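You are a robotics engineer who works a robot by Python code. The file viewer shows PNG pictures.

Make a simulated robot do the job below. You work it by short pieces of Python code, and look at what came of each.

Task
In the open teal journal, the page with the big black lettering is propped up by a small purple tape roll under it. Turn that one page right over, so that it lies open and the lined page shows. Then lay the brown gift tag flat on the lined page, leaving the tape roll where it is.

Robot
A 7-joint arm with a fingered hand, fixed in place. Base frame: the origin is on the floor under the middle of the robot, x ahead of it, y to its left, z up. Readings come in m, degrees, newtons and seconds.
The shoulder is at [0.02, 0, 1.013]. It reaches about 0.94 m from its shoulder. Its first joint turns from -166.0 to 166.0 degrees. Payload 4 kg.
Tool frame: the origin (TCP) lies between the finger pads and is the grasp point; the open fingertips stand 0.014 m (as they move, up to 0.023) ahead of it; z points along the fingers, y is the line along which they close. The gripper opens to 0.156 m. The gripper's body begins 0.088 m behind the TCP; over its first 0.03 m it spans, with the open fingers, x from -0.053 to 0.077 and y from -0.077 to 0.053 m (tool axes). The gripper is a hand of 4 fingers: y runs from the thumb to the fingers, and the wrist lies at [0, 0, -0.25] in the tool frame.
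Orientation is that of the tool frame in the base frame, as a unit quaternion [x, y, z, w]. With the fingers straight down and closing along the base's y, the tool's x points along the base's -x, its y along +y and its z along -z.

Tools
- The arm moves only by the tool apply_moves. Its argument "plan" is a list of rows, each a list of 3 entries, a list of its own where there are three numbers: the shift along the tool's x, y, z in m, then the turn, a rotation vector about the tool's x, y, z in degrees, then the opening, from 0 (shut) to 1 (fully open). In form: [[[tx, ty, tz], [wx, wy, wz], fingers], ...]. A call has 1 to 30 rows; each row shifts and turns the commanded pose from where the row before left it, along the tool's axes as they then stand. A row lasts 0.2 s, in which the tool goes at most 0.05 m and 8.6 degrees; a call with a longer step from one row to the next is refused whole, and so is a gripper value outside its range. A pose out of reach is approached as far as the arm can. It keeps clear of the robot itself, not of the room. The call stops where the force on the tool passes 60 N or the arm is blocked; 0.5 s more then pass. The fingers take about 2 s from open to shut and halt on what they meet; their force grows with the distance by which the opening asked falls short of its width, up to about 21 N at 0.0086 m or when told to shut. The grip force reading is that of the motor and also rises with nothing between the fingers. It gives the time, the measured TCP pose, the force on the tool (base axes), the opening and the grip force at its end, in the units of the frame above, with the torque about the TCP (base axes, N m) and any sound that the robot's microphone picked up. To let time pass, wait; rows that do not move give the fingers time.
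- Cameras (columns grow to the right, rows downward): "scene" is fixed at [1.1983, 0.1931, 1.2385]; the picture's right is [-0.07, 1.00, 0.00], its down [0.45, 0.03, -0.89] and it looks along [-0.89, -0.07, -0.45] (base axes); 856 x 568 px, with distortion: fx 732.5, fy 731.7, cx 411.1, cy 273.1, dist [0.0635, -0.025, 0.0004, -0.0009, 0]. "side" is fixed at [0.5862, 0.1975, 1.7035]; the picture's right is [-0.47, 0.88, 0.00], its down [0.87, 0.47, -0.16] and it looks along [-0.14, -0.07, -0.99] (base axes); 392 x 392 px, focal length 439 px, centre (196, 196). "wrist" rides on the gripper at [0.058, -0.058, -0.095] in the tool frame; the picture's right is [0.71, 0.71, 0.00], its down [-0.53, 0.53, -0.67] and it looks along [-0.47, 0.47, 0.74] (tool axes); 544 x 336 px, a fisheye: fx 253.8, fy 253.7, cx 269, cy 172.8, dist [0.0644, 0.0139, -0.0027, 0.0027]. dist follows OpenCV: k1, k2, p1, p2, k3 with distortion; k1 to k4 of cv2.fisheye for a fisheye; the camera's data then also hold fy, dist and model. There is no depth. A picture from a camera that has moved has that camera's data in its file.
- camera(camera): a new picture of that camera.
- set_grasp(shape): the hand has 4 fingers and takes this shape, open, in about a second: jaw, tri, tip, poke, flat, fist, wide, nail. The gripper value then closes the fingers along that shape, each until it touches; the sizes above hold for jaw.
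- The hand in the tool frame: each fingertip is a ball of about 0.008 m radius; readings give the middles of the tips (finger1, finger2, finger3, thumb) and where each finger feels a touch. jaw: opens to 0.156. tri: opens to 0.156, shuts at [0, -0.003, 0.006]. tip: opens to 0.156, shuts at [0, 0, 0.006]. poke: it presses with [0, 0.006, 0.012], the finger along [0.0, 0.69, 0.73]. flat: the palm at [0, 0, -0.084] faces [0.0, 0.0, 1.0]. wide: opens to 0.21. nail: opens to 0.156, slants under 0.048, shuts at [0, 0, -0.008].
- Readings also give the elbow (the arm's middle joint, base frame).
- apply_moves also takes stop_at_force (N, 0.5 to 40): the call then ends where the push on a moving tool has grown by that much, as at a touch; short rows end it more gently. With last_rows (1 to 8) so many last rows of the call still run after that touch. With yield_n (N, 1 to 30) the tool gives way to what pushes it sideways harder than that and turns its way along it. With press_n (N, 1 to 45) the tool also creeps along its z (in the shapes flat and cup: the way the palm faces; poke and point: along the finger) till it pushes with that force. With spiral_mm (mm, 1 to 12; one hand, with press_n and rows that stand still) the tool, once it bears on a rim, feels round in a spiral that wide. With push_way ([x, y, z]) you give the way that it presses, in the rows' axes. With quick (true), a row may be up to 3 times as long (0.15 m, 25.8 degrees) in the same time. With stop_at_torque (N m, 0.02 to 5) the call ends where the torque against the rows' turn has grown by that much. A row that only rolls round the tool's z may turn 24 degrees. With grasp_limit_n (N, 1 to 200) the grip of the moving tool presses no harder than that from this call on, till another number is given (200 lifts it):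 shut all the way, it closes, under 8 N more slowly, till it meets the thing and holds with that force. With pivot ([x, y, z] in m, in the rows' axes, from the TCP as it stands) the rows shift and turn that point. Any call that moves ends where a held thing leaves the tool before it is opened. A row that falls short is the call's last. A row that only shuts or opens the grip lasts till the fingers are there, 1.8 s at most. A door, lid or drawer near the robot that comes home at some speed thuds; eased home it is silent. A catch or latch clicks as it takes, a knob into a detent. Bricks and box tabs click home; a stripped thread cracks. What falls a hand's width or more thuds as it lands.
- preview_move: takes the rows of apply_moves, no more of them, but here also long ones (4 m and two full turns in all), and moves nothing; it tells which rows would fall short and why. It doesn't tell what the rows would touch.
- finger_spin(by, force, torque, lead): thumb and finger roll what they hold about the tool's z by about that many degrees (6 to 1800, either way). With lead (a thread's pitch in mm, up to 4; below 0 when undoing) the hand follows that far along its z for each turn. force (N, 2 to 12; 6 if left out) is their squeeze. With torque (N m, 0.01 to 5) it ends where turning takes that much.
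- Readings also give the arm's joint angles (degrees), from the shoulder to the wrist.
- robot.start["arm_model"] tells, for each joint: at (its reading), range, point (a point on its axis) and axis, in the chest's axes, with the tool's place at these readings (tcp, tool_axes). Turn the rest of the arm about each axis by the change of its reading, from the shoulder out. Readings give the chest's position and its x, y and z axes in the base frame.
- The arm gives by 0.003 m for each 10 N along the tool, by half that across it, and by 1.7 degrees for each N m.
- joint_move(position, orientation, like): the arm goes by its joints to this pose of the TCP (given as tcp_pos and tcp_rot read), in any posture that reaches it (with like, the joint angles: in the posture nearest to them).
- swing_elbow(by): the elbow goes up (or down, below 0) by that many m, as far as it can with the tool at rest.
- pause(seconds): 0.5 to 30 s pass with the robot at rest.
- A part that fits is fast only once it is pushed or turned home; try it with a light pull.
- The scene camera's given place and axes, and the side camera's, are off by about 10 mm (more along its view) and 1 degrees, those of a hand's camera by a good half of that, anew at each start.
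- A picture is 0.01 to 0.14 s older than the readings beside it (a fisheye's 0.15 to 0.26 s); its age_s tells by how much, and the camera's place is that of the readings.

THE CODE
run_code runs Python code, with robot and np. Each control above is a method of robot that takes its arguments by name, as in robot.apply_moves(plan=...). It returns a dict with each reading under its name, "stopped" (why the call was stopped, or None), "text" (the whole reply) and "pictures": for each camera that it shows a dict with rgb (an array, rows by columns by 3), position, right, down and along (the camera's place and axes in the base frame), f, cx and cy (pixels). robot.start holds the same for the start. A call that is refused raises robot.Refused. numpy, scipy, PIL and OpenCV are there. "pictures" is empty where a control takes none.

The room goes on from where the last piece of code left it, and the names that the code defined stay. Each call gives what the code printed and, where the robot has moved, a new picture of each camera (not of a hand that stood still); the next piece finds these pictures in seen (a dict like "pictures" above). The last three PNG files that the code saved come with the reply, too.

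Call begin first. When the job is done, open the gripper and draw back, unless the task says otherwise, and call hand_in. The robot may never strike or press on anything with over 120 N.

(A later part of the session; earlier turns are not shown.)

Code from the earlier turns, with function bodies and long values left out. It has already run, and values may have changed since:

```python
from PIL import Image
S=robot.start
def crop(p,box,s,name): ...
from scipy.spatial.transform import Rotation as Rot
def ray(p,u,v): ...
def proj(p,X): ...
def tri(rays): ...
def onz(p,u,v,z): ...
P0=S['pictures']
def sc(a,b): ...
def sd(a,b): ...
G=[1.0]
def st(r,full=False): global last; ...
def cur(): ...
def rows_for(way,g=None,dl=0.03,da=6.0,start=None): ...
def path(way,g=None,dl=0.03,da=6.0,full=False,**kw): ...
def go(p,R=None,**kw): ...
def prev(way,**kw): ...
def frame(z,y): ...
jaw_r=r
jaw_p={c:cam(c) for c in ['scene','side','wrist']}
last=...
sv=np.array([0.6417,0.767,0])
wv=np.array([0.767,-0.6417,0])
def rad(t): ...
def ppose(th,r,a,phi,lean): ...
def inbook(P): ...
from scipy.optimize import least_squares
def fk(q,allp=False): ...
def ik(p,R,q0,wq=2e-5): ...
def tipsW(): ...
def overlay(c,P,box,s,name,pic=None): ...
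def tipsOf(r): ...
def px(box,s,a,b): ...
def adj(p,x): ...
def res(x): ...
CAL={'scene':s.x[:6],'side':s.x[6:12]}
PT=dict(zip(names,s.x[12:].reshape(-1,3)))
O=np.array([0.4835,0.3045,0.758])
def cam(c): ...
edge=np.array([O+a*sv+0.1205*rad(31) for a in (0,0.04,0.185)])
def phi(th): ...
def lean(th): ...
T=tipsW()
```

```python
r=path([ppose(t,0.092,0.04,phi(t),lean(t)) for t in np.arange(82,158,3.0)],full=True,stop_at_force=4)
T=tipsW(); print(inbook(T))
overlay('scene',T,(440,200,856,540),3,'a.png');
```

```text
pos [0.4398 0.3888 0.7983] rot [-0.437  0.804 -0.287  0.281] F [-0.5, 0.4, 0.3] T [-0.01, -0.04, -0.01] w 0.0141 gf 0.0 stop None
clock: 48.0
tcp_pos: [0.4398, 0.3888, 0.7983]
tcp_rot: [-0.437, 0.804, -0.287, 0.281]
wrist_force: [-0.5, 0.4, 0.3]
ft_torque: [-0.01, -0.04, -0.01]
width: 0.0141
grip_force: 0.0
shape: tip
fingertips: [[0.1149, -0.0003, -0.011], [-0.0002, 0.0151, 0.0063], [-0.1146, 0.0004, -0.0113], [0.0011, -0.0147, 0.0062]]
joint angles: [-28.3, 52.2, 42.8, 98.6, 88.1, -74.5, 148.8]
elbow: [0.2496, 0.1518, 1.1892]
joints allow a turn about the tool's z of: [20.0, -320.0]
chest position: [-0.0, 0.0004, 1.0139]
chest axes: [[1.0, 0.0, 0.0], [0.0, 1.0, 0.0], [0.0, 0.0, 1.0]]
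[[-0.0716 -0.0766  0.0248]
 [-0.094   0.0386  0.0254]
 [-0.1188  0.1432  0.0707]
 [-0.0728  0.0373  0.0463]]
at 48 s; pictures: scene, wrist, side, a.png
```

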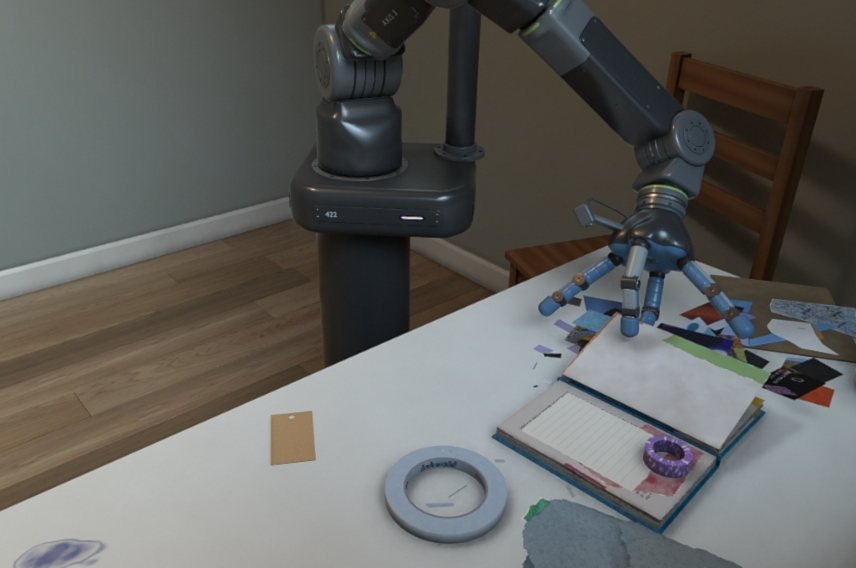

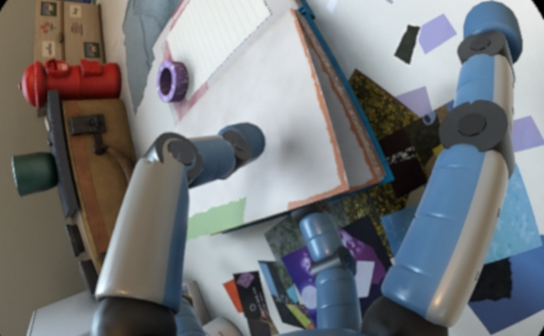

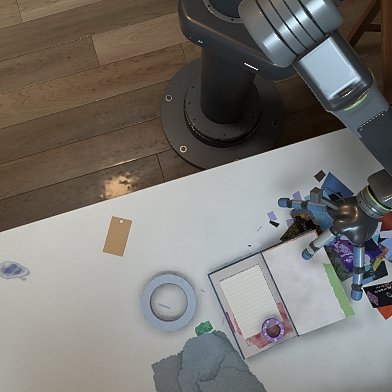

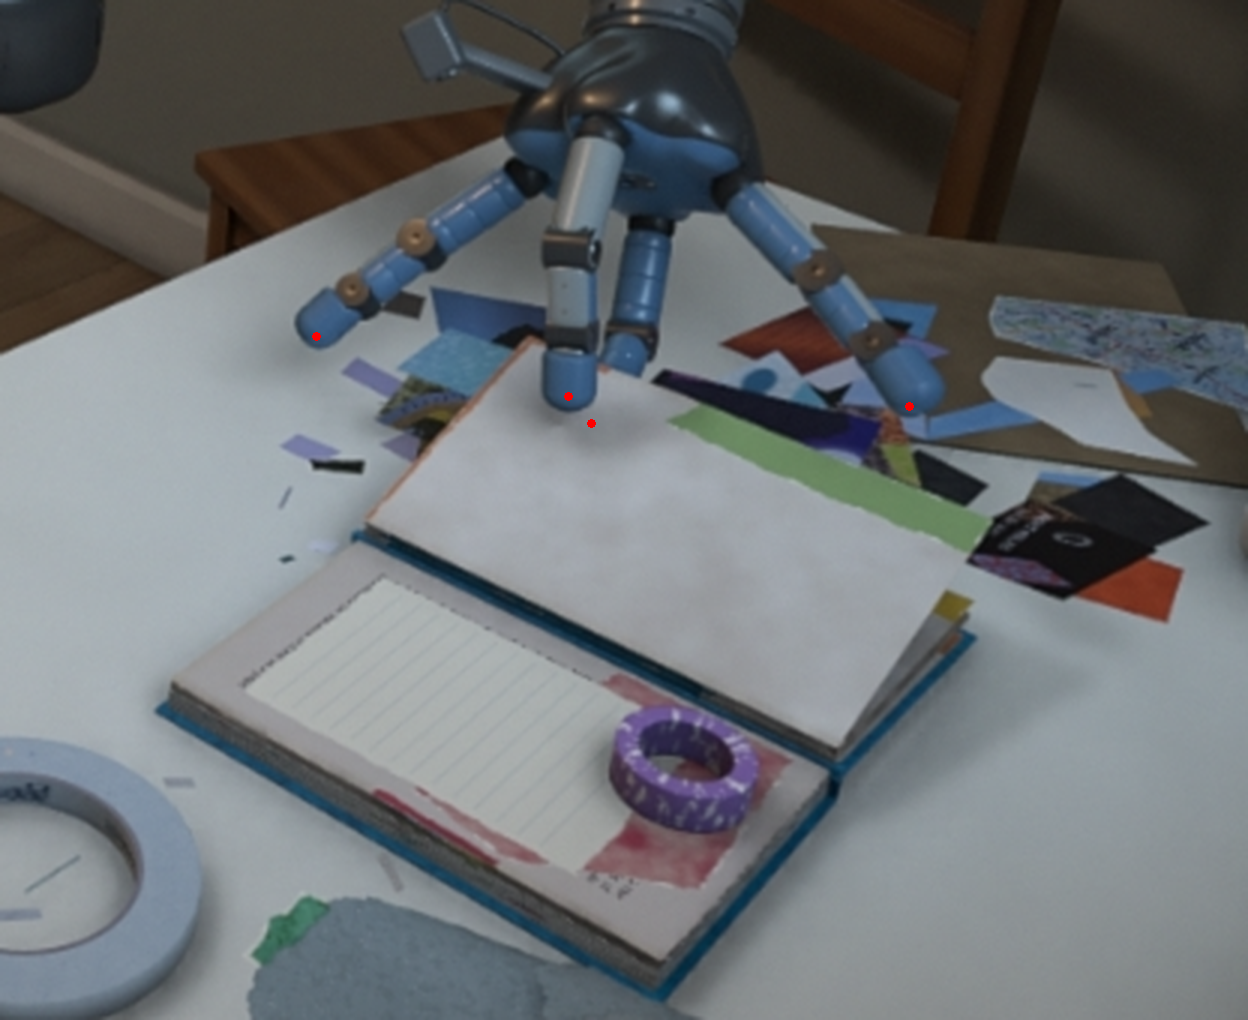

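```python
p,R=cur()
r=path([(p-0.02*wv-[0,0,0.006],R),(p-0.065*wv-[0,0,0.007],R)],dl=0.004,stop_at_force=3)
overlay('scene',None,(440,200,856,540),3,'a.png');
if not r['stopped']:
    p,R=cur(); r=go(p-0.01*wv+[0,0,0.12],R,dl=0.02,full=True)
overlay('scene',None,(470,300,800,550),4,'b.png');
```

```text
pos [0.3875 0.4307 0.7903] rot [-0.437  0.804 -0.287  0.281] F [-0.7, 0.4, -0.5] T [0.0, -0.02, 0.01] w 0.0141 gf 0.0 stop None
pos [0.3831 0.4381 0.9104] rot [-0.438  0.805 -0.287  0.28 ] F [0.1, -0.1, 0.4] T [0.0, 0.02, 0.01] w 0.0141 gf 0.1 stop None
clock: 54.0
tcp_pos: [0.3831, 0.4381, 0.9104]
tcp_rot: [-0.438, 0.805, -0.287, 0.28]
wrist_force: [0.1, -0.1, 0.4]
ft_torque: [0.0, 0.02, 0.01]
width: 0.0141
grip_force: 0.1
shape: tip
fingertips: [[0.1149, -0.0003, -0.011], [-0.0002, 0.0151, 0.0063], [-0.1146, 0.0004, -0.0113], [0.0011, -0.0147, 0.0062]]
joint angles: [-32.8, 44.5, 50.8, 92.9, 98.6, -85.0, 140.8]
elbow: [0.2111, 0.1575, 1.2282]
joints allow a turn about the tool's z of: [30.0, -310.0]
chest position: [-0.0, 0.0004, 1.0139]
chest axes: [[1.0, 0.0, 0.0], [0.0, 1.0, 0.0], [0.0, 0.0, 1.0]]
at 54 s; pictures: scene, wrist, side, a.png, b.png
```

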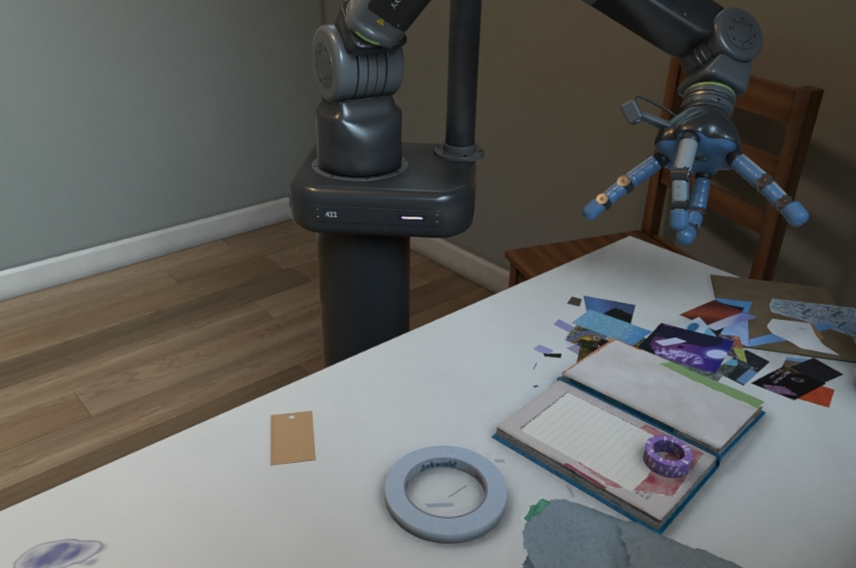

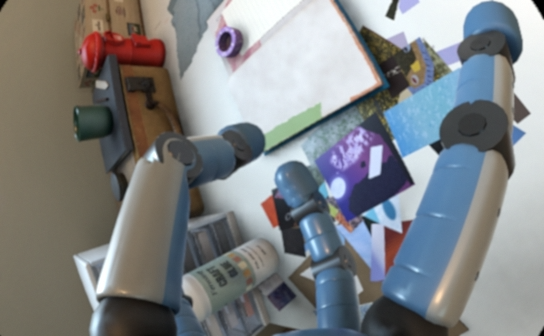

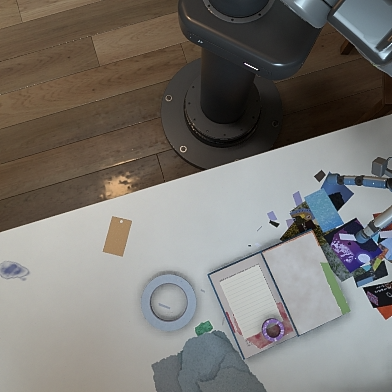

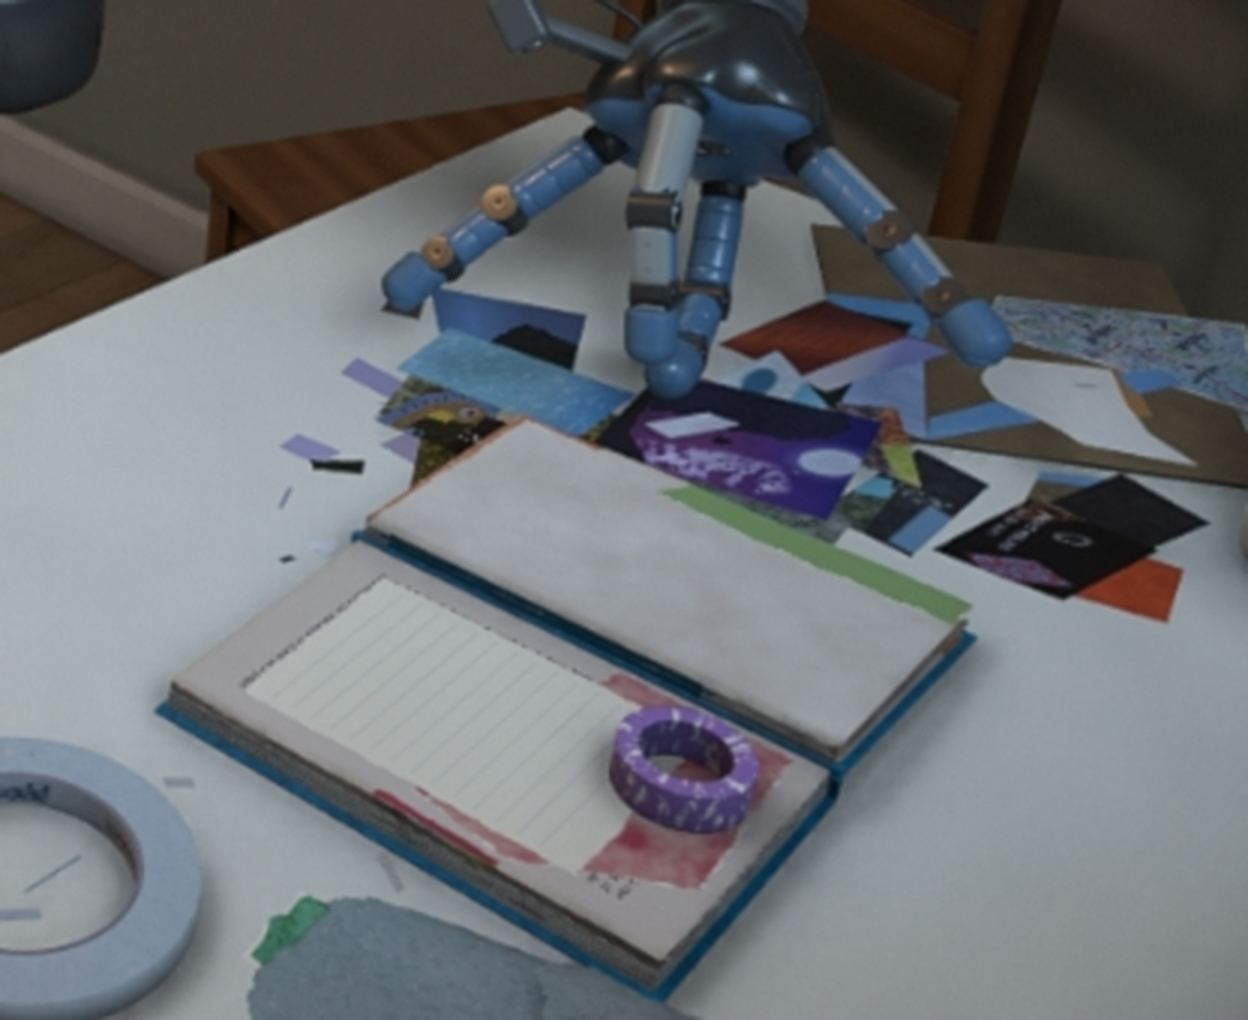

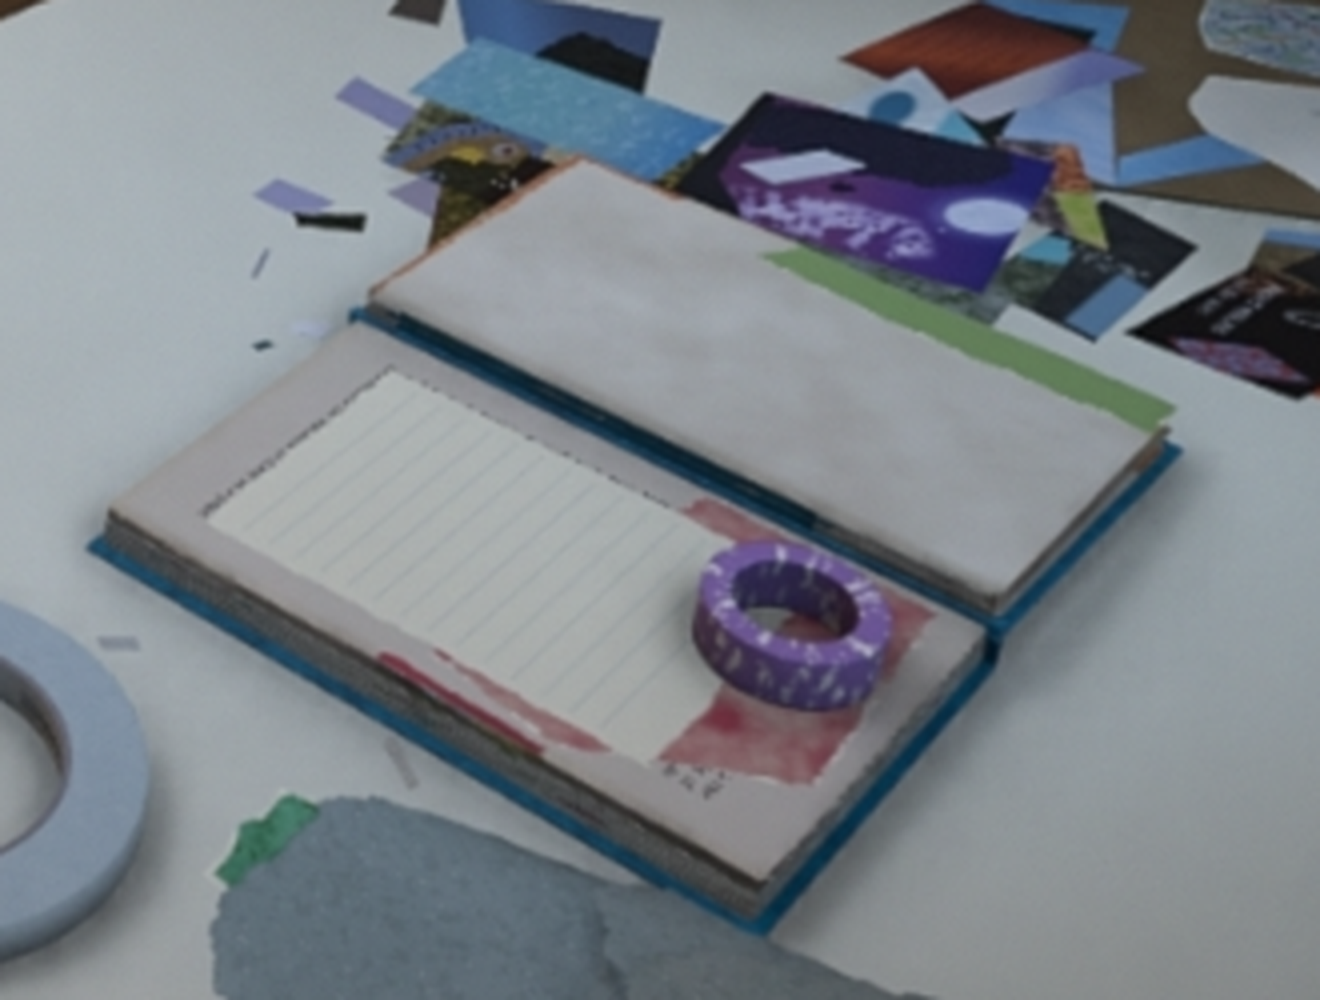

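```python
after_page={c:cam(c) for c in ['scene','side']}
tc=np.mean([PT['tag%d'%i] for i in (1,2,3,4)],0); print(tc)
def down(yaw): return frame([0,0,-1],[-np.sin(np.radians(yaw)),np.cos(np.radians(yaw)),0])
way=[([0.5,0.25,0.95],down(40)),([tc[0],tc[1],0.88],down(14.5))]
prev(way)
r=path(way,full=True)
r=st(robot.set_grasp(shape='nail'))
G[0]=0.40
views=[]
for (dx,dy,z,yaw) in [(0,0,0.88,14.5),(0,0,0.82,55),(0,0,0.82,-25),(0,0,0.79,14.5)]:
    r=go([tc[0]+dx,tc[1]+dy,z],down(yaw)); r=st(robot.pause(seconds=0.5))
    views.append((dict(r),{c:cam(c) for c in ['wrist','scene','side']}))
ims=[v[1]['wrist']['rgb'] for v in views]
Image.fromarray(np.vstack([np.hstack(ims[:2]),np.hstack(ims[2:])])).resize((1632,1008),Image.LANCZOS).save('a.png')
print(last['text'])
```

```text
[0.598  0.0152 0.7381]
every row is in reach
fingertips at the last pose, as now bent (base frame): [[0.484, -0.015, 0.892], [0.591, 0.028, 0.875], [0.706, 0.042, 0.891], [0.598, -0.001, 0.875]]
pos [0.5927 0.0149 0.879 ] rot [-0.124  0.992  0.001 -0.001] F [0.0, 0.1, -0.7] T [0.0, 0.02, -0.01] w 0.0141 gf 0.0 stop None
clock: 58.2
tcp_pos: [0.5927, 0.0149, 0.879]
tcp_rot: [-0.124, 0.992, 0.001, -0.001]
wrist_force: [0.0, 0.1, -0.7]
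ft_torque: [0.0, 0.02, -0.01]
width: 0.0141
grip_force: 0.0
shape: tip
fingertips: [[0.1149, -0.0003, -0.011], [-0.0002, 0.0151, 0.0063], [-0.1146, 0.0004, -0.0113], [0.0011, -0.0147, 0.0062]]
joint angles: [33.5, 52.1, 59.1, 77.0, 135.8, -75.1, 102.0]
elbow: [0.2623, -0.1231, 1.202]
joints allow a turn about the tool's z of: [80.0, -280.0]
chest position: [-0.0, 0.0004, 1.0139]
chest axes: [[1.0, 0.0, 0.0], [0.0, 1.0, 0.0], [0.0, 0.0, 1.0]]
pos [0.5928 0.0147 0.879 ] rot [-0.124  0.992  0.001 -0.001] F [-0.1, -0.1, -0.6] T [0.02, -0.01, 0.0] w 0.1487 gf 0.1 stop None
pos [0.5995 0.0144 0.8807] rot [-0.128  0.992 -0.003 -0.003] F [0.3, 0.5, -0.4] T [-0.04, -0.04, 0.0] w 0.1243 gf 0.0 stop None
pos [0.5996 0.0145 0.8807] rot [-0.127  0.992 -0.002 -0.003] F [0.3, 0.1, 0.0] T [-0.01, -0.02, -0.02] w 0.0706 gf 8.1 stop None
pos [0.5967 0.0124 0.8212] rot [-0.462  0.887 -0.001  0.   ] F [-0.5, 0.3, -0.7] T [-0.03, -0.01, -0.01] w 0.0619 gf 0.1 stop None
pos [0.5967 0.0124 0.8211] rot [-0.462  0.887 -0.001  0.   ] F [0.5, 0.5, -0.1] T [-0.02, -0.02, 0.01] w 0.0619 gf 0.0 stop None
pos [0.5997 0.0176 0.8192] rot [0.217 0.976 0.002 0.002] F [-0.5, 0.0, 0.2] T [0.02, -0.01, 0.01] w 0.0619 gf 0.1 stop None
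pos [0.5996 0.0176 0.8191] rot [0.217 0.976 0.002 0.002] F [0.7, -0.7, -1.1] T [0.0, 0.01, -0.01] w 0.0619 gf 0.1 stop None
pos [0.5987 0.0146 0.7905] rot [-0.126  0.992  0.002  0.   ] F [0.0, 0.7, -0.4] T [0.0, 0.01, 0.01] w 0.0619 gf 0.1 stop None
pos [0.599  0.015  0.7904] rot [-0.126  0.992  0.002  0.   ] F [-0.5, -0.3, 0.0] T [-0.02, 0.01, -0.01] w 0.0619 gf 0.0 stop None
clock: 69.8
tcp_pos: [0.599, 0.015, 0.7904]
tcp_rot: [-0.126, 0.992, 0.002, 0.0]
wrist_force: [-0.5, -0.3, 0.0]
mean force: [0.01, -0.18, -0.38]
ft_torque: [-0.02, 0.01, -0.01]
width: 0.0619
grip_force: 0.0
shape: nail
fingertips: [[0.1127, 0.0005, -0.0091], [0.0001, 0.0387, 0.0008], [-0.1146, 0.0004, -0.0113], [0.0002, -0.0393, 0.0004]]
joint angles: [31.7, 59.1, 54.5, 79.4, 130.8, -66.6, 104.3]
elbow: [0.2857, -0.1262, 1.1609]
chest position: [-0.0, 0.0004, 1.0139]
chest axes: [[1.0, 0.0, 0.0], [0.0, 1.0, 0.0], [0.0, 0.0, 1.0]]
at 70 s; pictures: scene, wrist, side, a.png
```

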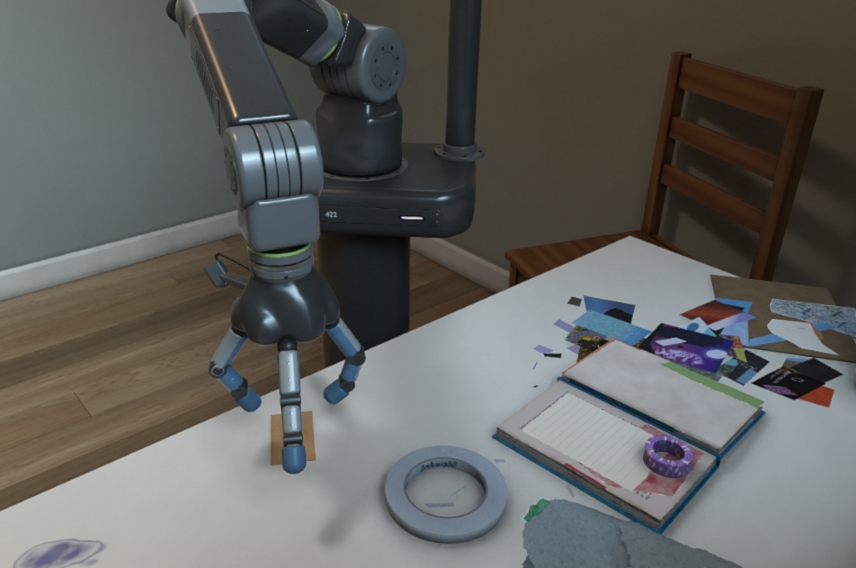

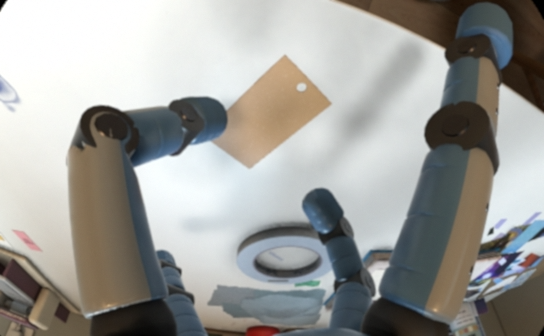

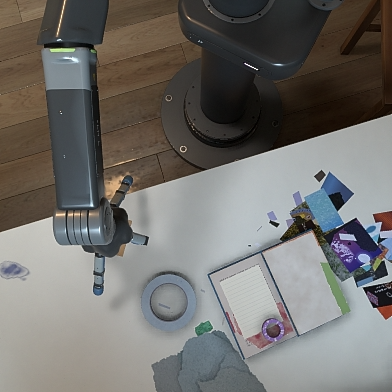

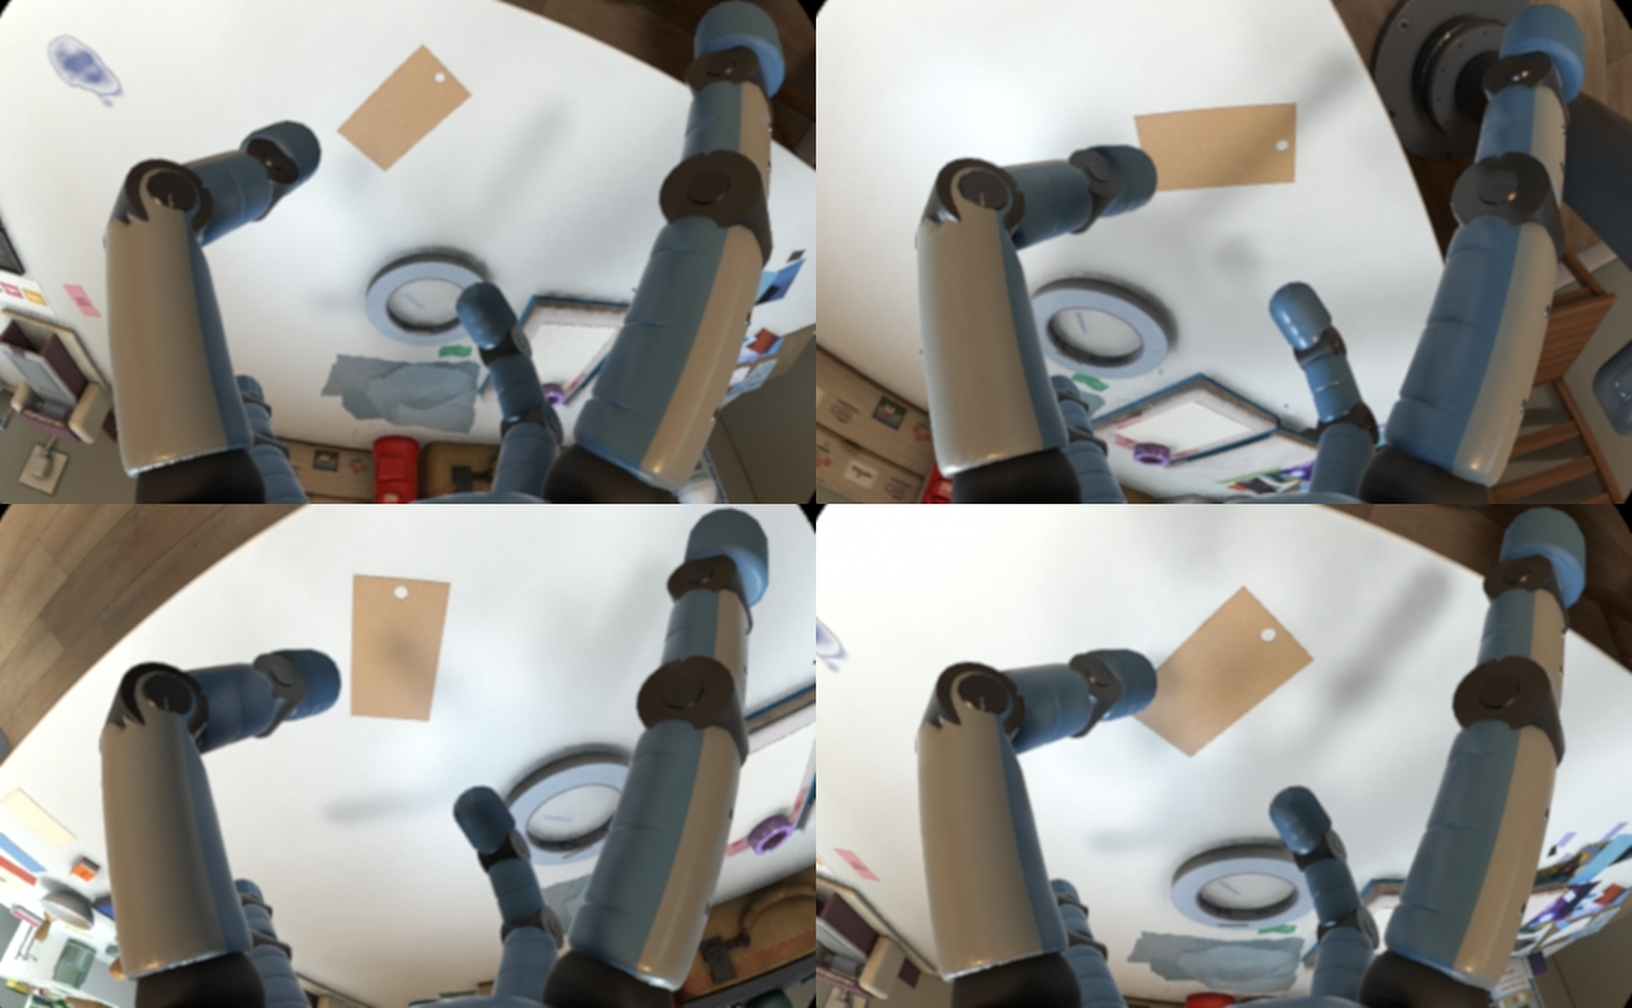

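```python
mos={0:{0:(423,44),1:(471,95),2:(385,171),3:(337,130),4:(439.5,77)},
1:{0:(1296,103),1:(1295,182),3:(1134,116),4:(1282,145.5)},
2:{0:(354,574),1:(451,583),2:(429,721),3:(351,715),4:(401,592)},
3:{0:(1244,586),1:(1313,659),2:(1191,757),4:(1268,634.5)}}
wobs=[]
for i,d in mos.items():
    for k,(a,b) in d.items():
        wobs.append((views[i][0],views[i][1]['wrist'],k,((a-816*(i%2))/1.5-.5,(b-504*(i//2))/1.5-.5)))
for k,(a,b) in enumerate([(302,154),(400,203),(299,336),(209,293)]): wobs.append((S,P0['wrist'],k,px((200,100),5,a,b)))
for k,(a,b) in enumerate([(251,57),(281,73.5),(251,120.5),(222.5,106)]): wobs.append((jaw_r,jaw_p['wrist'],k,(a-.5,b-.5)))
def adjw(pic,r,x):
    R=Rot.from_quat(r['tcp_rot']); return adj(pic,np.r_[R.apply(x[:3]),R.apply(x[3:6])])
def tagpts(t):
    cx,cy,cz,yaw,L,W,h=t; u=np.array([np.cos(yaw),np.sin(yaw),0]);v=np.array([-u[1],u[0],0]);c=np.array([cx,cy,cz])
    return np.array([c-u*L/2-v*W/2,c-u*L/2+v*W/2,c+u*L/2+v*W/2,c+u*L/2-v*W/2,c-u*h])
def res2(x):
    Tg=tagpts(x[6:]);r=[]
    for rr,pic,k,uv in wobs: r+=list((proj(adjw(pic,rr,x[:6]),Tg[k])[0]-uv)/0.7)
    r+=list(x[:6]/np.array([.005]*3+[.01]*3)); return np.array(r)
s2=least_squares(res2,np.r_[np.zeros(6),tc,0.25,0.08,0.045,0.033],loss='soft_l1'); print(s2.x, np.degrees(s2.x[9])); print(res2(s2.x).round(1))
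print(np.sqrt(np.diag(np.linalg.inv(s2.jac.T@s2.jac))))
CW=s2.x[:6]; TG=s2.x[6:]
```

```text
[ 0.0046 -0.003   0.      0.0066 -0.0061 -0.0028  0.5994  0.0137  0.7355
  0.2584  0.08    0.0447  0.033 ] 14.807859472659896
[-1.  -1.2 -0.5 -1.3 -1.  -0.9 -1.3 -0.5 -0.7 -0.8  1.   0.9  0.1  0.2
  1.1  0.5  0.7  0.2  0.6 -0.2  0.5 -0.4  0.4 -0.1  0.6 -0.2  0.9 -0.1
 -1.1  0.1 -0.2  0.2 -1.2 -0.6 -0.5  0.4 -0.4 -0.1 -0.2 -0.   0.5 -0.3
 -0.4  0.1 -0.8  0.2  1.2  1.5  0.7  1.5  0.3  2.1  0.9 -0.6  0.   0.7
 -0.6 -0.3]
[0.0008 0.0009 0.005  0.0034 0.0032 0.0054 0.0004 0.0004 0.0053 0.0072
 0.0009 0.0006 0.0005]
at 70 s; pictures: none, as the robot has not moved
```

```python
Rt=down(np.degrees(TG[3]))
G[0]=0.312
r=st(robot.apply_moves(plan=[[[0,0,0],[0,0,0],G[0]]]*4))
r=go([TG[0],TG[1],0.755],Rt,dl=0.008,stop_at_force=3)
r=go([TG[0],TG[1],0.752],Rt,dl=0.008,stop_at_force=3,full=True)
def wcam():
    rr=robot.camera(camera='wrist'); return adjw(rr['pictures']['wrist'],last,CW)
overlay('wrist',np.r_[tagpts(TG),tipsW()],(140,20,420,260),4,'a.png',wcam()); overlay('scene',tipsW(),(190,360,400,540),5,'b.png');
```

```text
pos [0.599  0.0149 0.7905] rot [-0.125  0.992  0.002  0.   ] F [-0.3, 0.2, -0.9] T [0.02, -0.02, -0.03] w 0.0494 gf 0.0 stop None
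pos [0.5992 0.0145 0.7548] rot [-0.13   0.992 -0.002  0.   ] F [-0.5, -0.2, 0.4] T [0.0, -0.04, 0.01] w 0.0494 gf 0.0 stop None
pos [0.5992 0.0133 0.7515] rot [-0.13   0.992 -0.002  0.   ] F [0.1, -0.1, 0.1] T [0.02, 0.0, 0.0] w 0.0494 gf 0.1 stop None
clock: 73.9
tcp_pos: [0.5992, 0.0133, 0.7515]
tcp_rot: [-0.13, 0.992, -0.002, 0.0]
wrist_force: [0.1, -0.1, 0.1]
ft_torque: [0.02, 0.0, 0.0]
width: 0.0494
grip_force: 0.1
shape: nail
fingertips: [[0.115, -0.0001, -0.0108], [0.0001, 0.0325, -0.0067], [-0.1138, -0.0008, -0.0104], [0.0, -0.0325, -0.0072]]
joint angles: [30.5, 62.3, 51.9, 79.1, 128.6, -63.4, 104.6]
elbow: [0.2928, -0.1246, 1.1428]
joints allow a turn about the tool's z of: [80.0, -280.0]
chest position: [-0.0, 0.0004, 1.0139]
chest axes: [[1.0, 0.0, 0.0], [0.0, 1.0, 0.0], [0.0, 0.0, 1.0]]
at 74 s; pictures: scene, wrist, side, a.png, b.png
```

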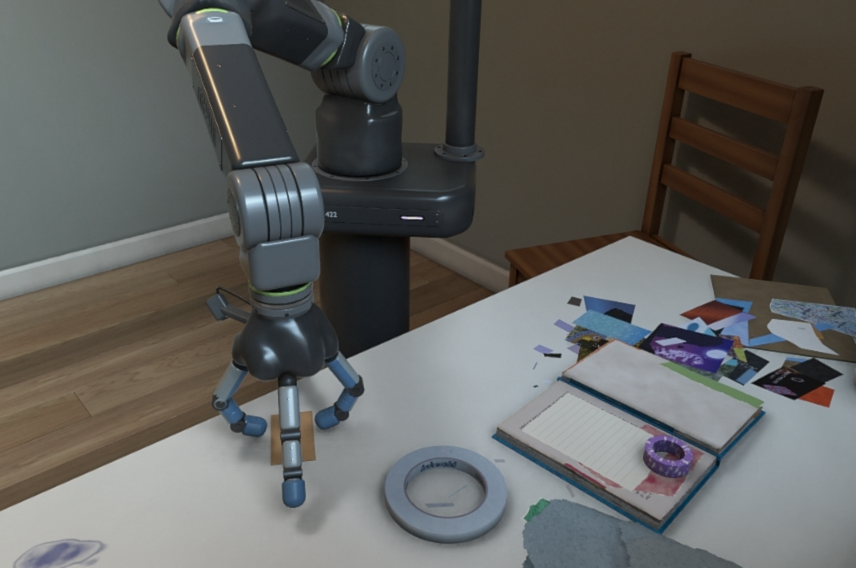

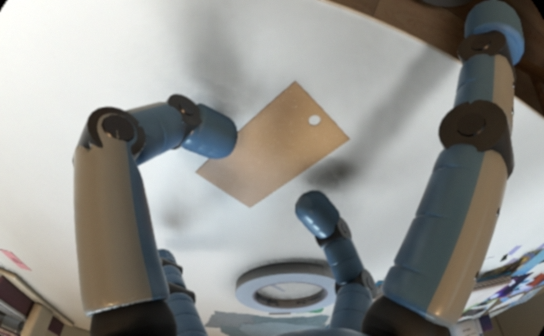

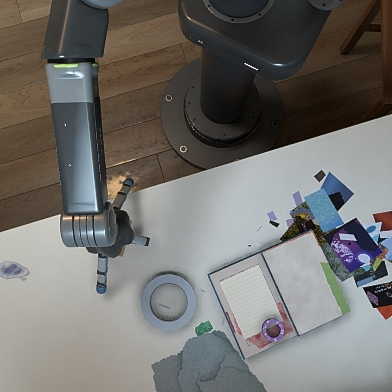

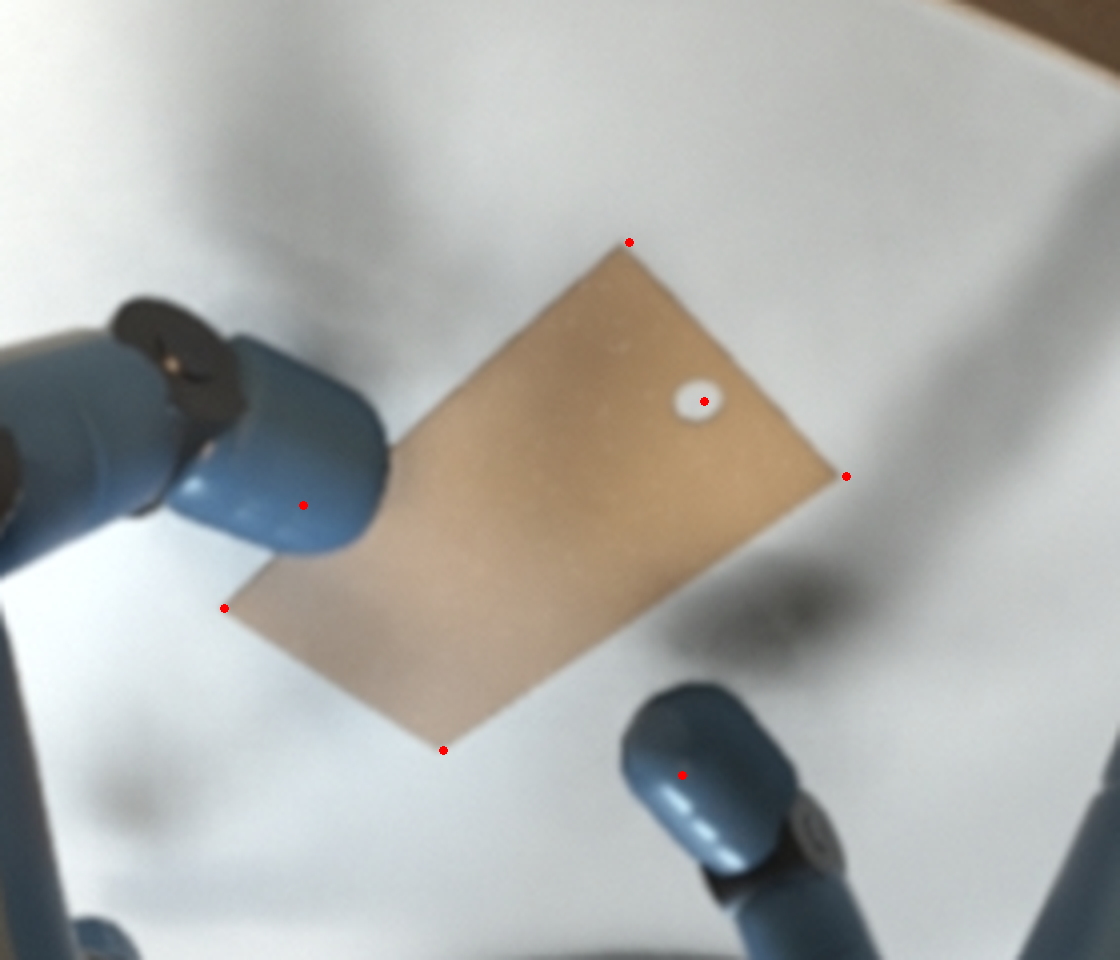

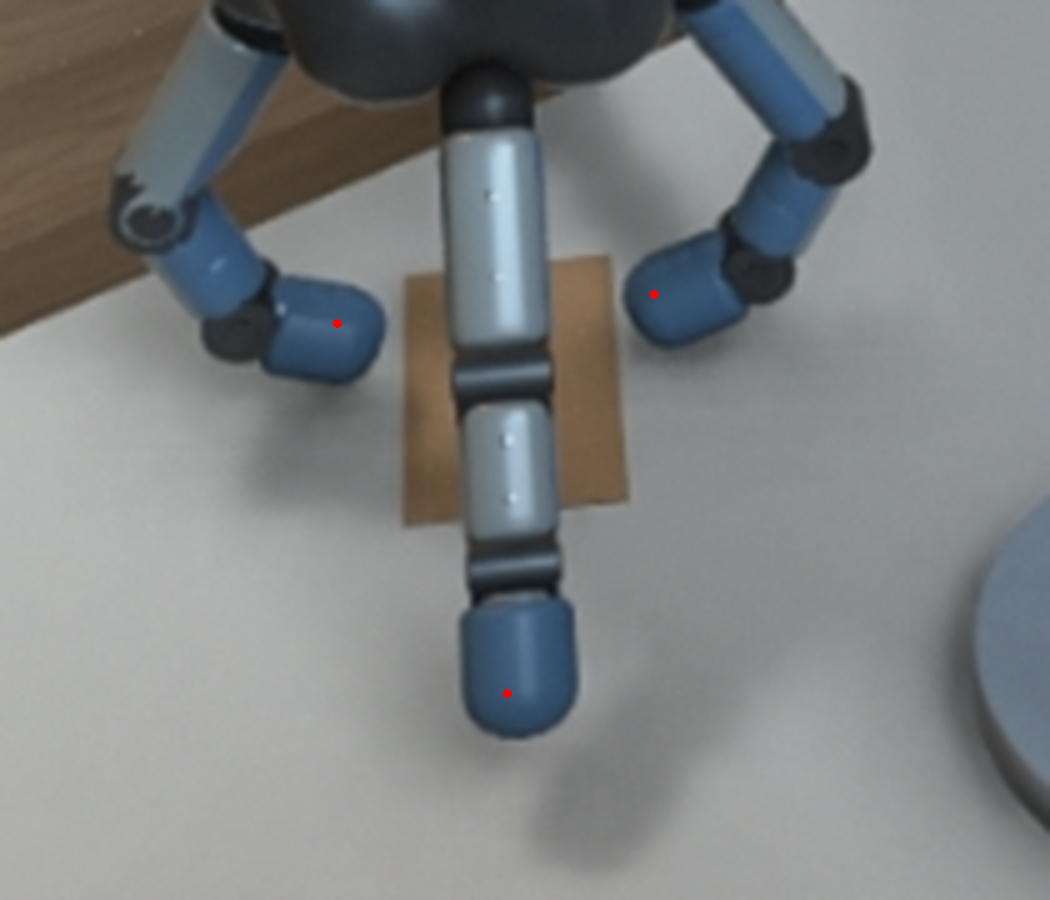

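```python
G[0]=0.305
r=st(robot.apply_moves(plan=[[[0,0,0.001],[0,0,0],G[0]]]*22,stop_at_force=2),True)
overlay('wrist',np.r_[tagpts(TG),tipsW()],(140,20,420,260),4,'a.png',wcam()); overlay('scene',None,(190,360,400,540),5,'b.png');
```

```text
pos [0.598  0.0136 0.7404] rot [-0.13   0.992 -0.001  0.   ] F [-0.8, 0.5, 1.7] T [0.07, -0.01, -0.01] w 0.0482 gf 0.0 stop stopped in row 15: the force on the tool changed by as much as was asked; the commanded pose now lies on the row's line, as far along as the tool got
clock: 77.5
tcp_pos: [0.598, 0.0136, 0.7404]
tcp_rot: [-0.13, 0.992, -0.001, 0.0]
wrist_force: [-0.8, 0.5, 1.7]
ft_torque: [0.07, -0.01, -0.01]
width: 0.0482
grip_force: 0.0
shape: nail
fingertips: [[0.115, -0.0001, -0.0108], [-0.0001, 0.0314, -0.0079], [-0.1138, -0.0008, -0.0104], [-0.0005, -0.0304, -0.008]]
touch: [-, [-0.001, 0.0272, -0.0002], -, -]
joint angles: [30.1, 63.1, 51.2, 79.3, 128.1, -62.3, 104.9]
elbow: [0.2952, -0.1252, 1.1386]
joints allow a turn about the tool's z of: [80.0, -280.0]
chest position: [-0.0, 0.0004, 1.0139]
chest axes: [[1.0, 0.0, 0.0], [0.0, 1.0, 0.0], [0.0, 0.0, 1.0]]
stopped in row 15: the force on the tool changed by as much as was asked; the commanded pose now lies on the row's line, as far along as the tool got
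at 77 s; pictures: scene, wrist, side, a.png, b.png
```

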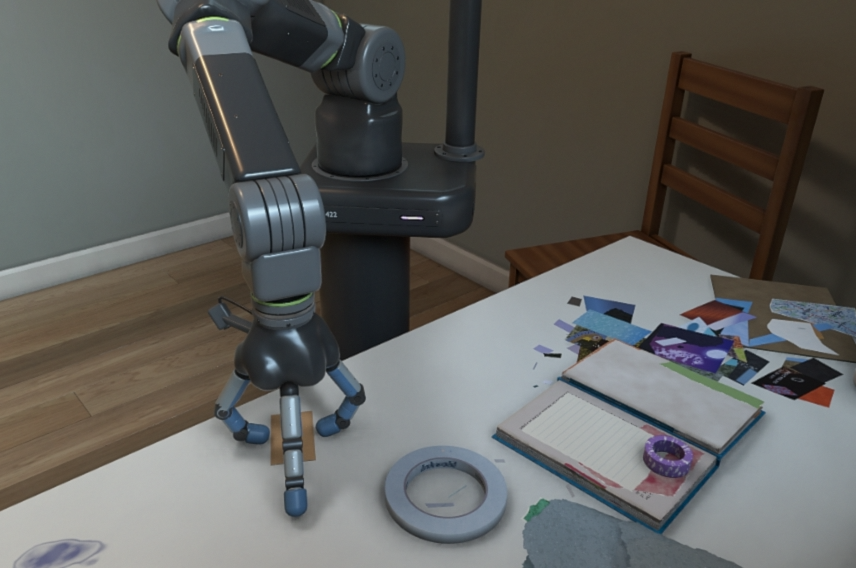

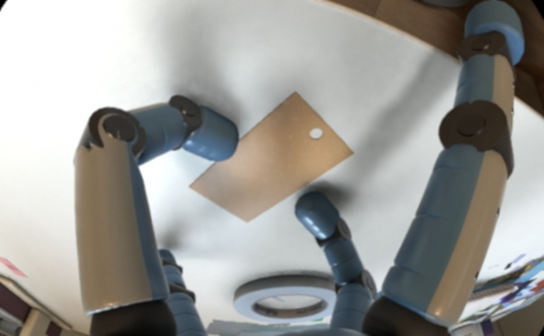

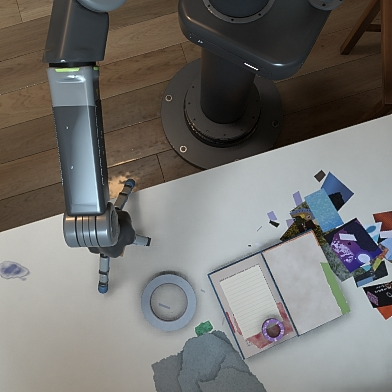

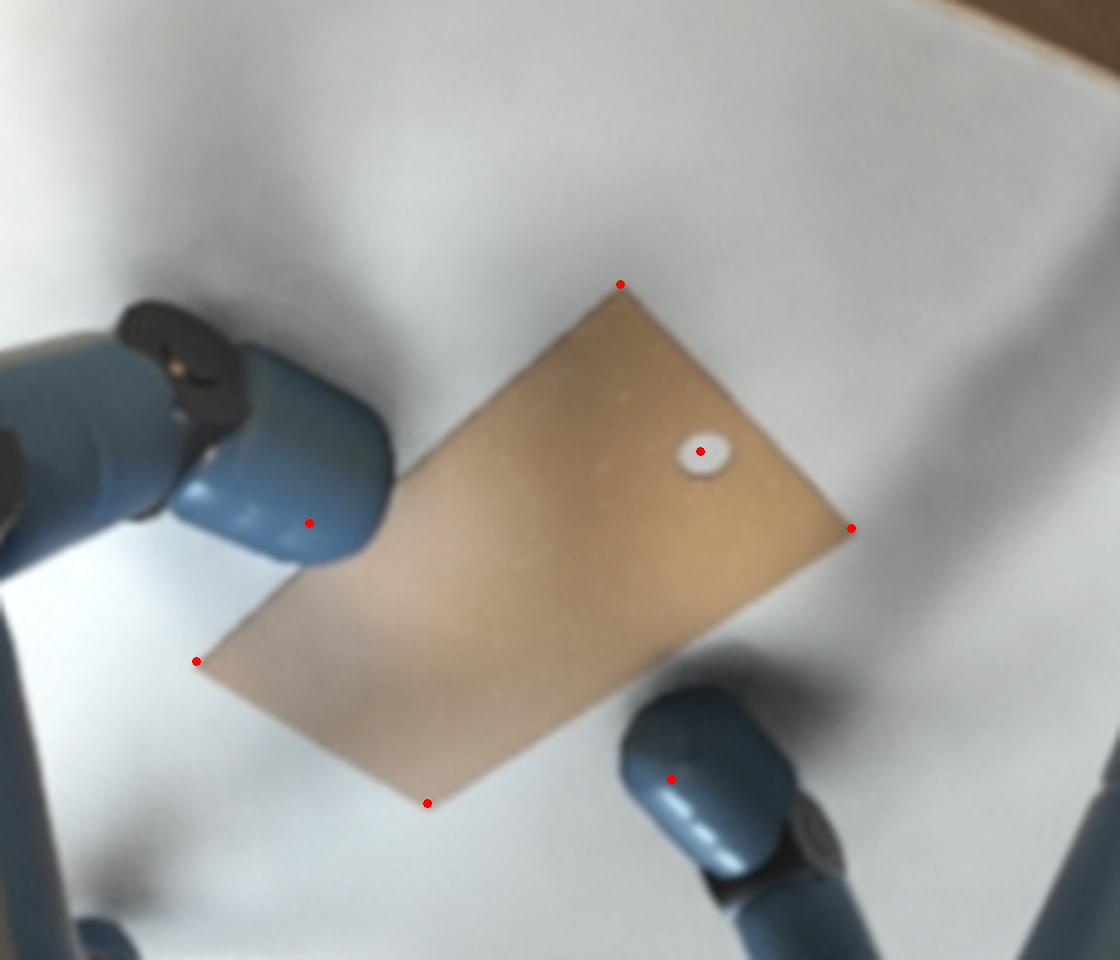

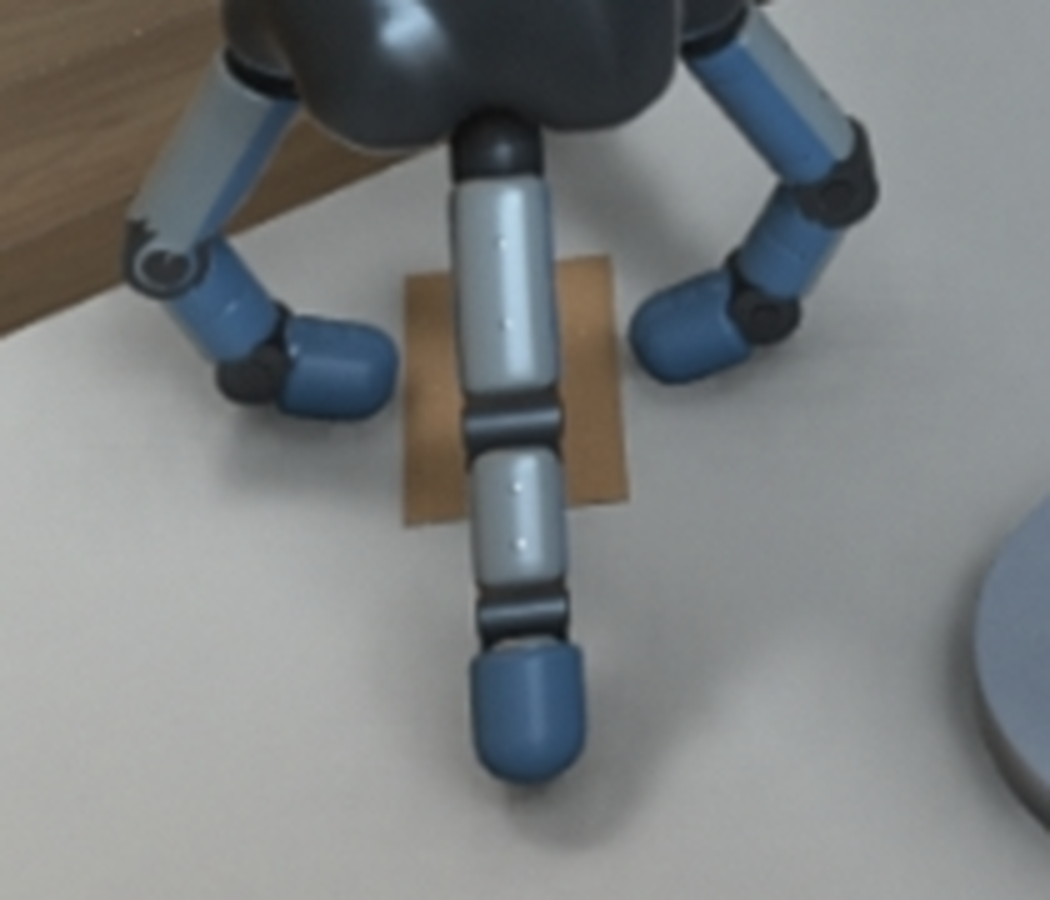

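```python
r=st(robot.apply_moves(plan=[[[0,0,0],[0,0,0],G[0]]]*5,press_n=3),True)
G[0]=0.0
r=st(robot.apply_moves(plan=[[[0,0,0],[0,0,0],0.0]]*6,press_n=3,grasp_limit_n=5),True)
overlay('wrist',None,(140,20,420,260),4,'a.png',wcam()); overlay('scene',None,(190,360,400,540),5,'b.png');
```

```text
pos [0.5979 0.0135 0.7404] rot [-0.13   0.992 -0.001  0.   ] F [-1.6, 0.5, 2.4] T [0.09, 0.0, 0.03] w 0.048 gf 0.0 stop None
clock: 78.6
tcp_pos: [0.5979, 0.0135, 0.7404]
tcp_rot: [-0.13, 0.992, -0.001, 0.0]
wrist_force: [-1.6, 0.5, 2.4]
mean force: [-0.81, -0.33, 2.52]
ft_torque: [0.09, 0.0, 0.03]
width: 0.048
grip_force: 0.0
shape: nail
fingertips: [[0.115, -0.0001, -0.0108], [-0.0007, 0.0322, -0.0085], [-0.1138, -0.0008, -0.0104], [-0.0005, -0.0304, -0.008]]
touch: [-, [0.0006, 0.0265, 0.0001], -, -]
joint angles: [30.2, 63.2, 51.2, 79.3, 128.1, -62.3, 104.9]
elbow: [0.2932, -0.1287, 1.1374]
joints allow a turn about the tool's z of: [80.0, -280.0]
chest position: [-0.0001, 0.0004, 1.0139]
chest axes: [[1.0, 0.0, 0.0001], [0.0, 1.0, 0.0], [-0.0001, 0.0, 1.0]]
pos [0.5996 0.0124 0.7405] rot [-0.131  0.991 -0.001  0.005] F [-0.6, -0.9, 2.8] T [0.05, -0.26, 0.06] w 0.0389 gf 5.1 stop None
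clock: 80.9
tcp_pos: [0.5996, 0.0124, 0.7405]
tcp_rot: [-0.131, 0.991, -0.001, 0.005]
wrist_force: [-0.6, -0.9, 2.8]
mean force: [-0.19, 0.23, 3.45]
ft_torque: [0.05, -0.26, 0.06]
width: 0.0389
grip_force: 5.1
shape: nail
fingertips: [[0.1018, 0.0001, -0.0023], [-0.0005, 0.0264, -0.0078], [-0.1068, 0.0004, -0.0055], [0.0, -0.0278, -0.0081]]
touch: [[0.0971, 0.0033, 0.0002], [-0.0003, 0.0227, -0.0009], [-0.1072, -0.0004, 0.0018], [0.0009, -0.022, -0.0002]]
joint angles: [30.5, 62.8, 51.3, 80.0, 127.8, -61.6, 105.2]
elbow: [0.2941, -0.1254, 1.1431]
joints allow a turn about the tool's z of: [80.0, -280.0]
chest position: [-0.0001, 0.0004, 1.0139]
chest axes: [[1.0, 0.0, 0.0001], [0.0, 1.0, 0.0], [-0.0001, 0.0, 1.0]]
at 81 s; pictures: scene, wrist, side, a.png, b.png
```

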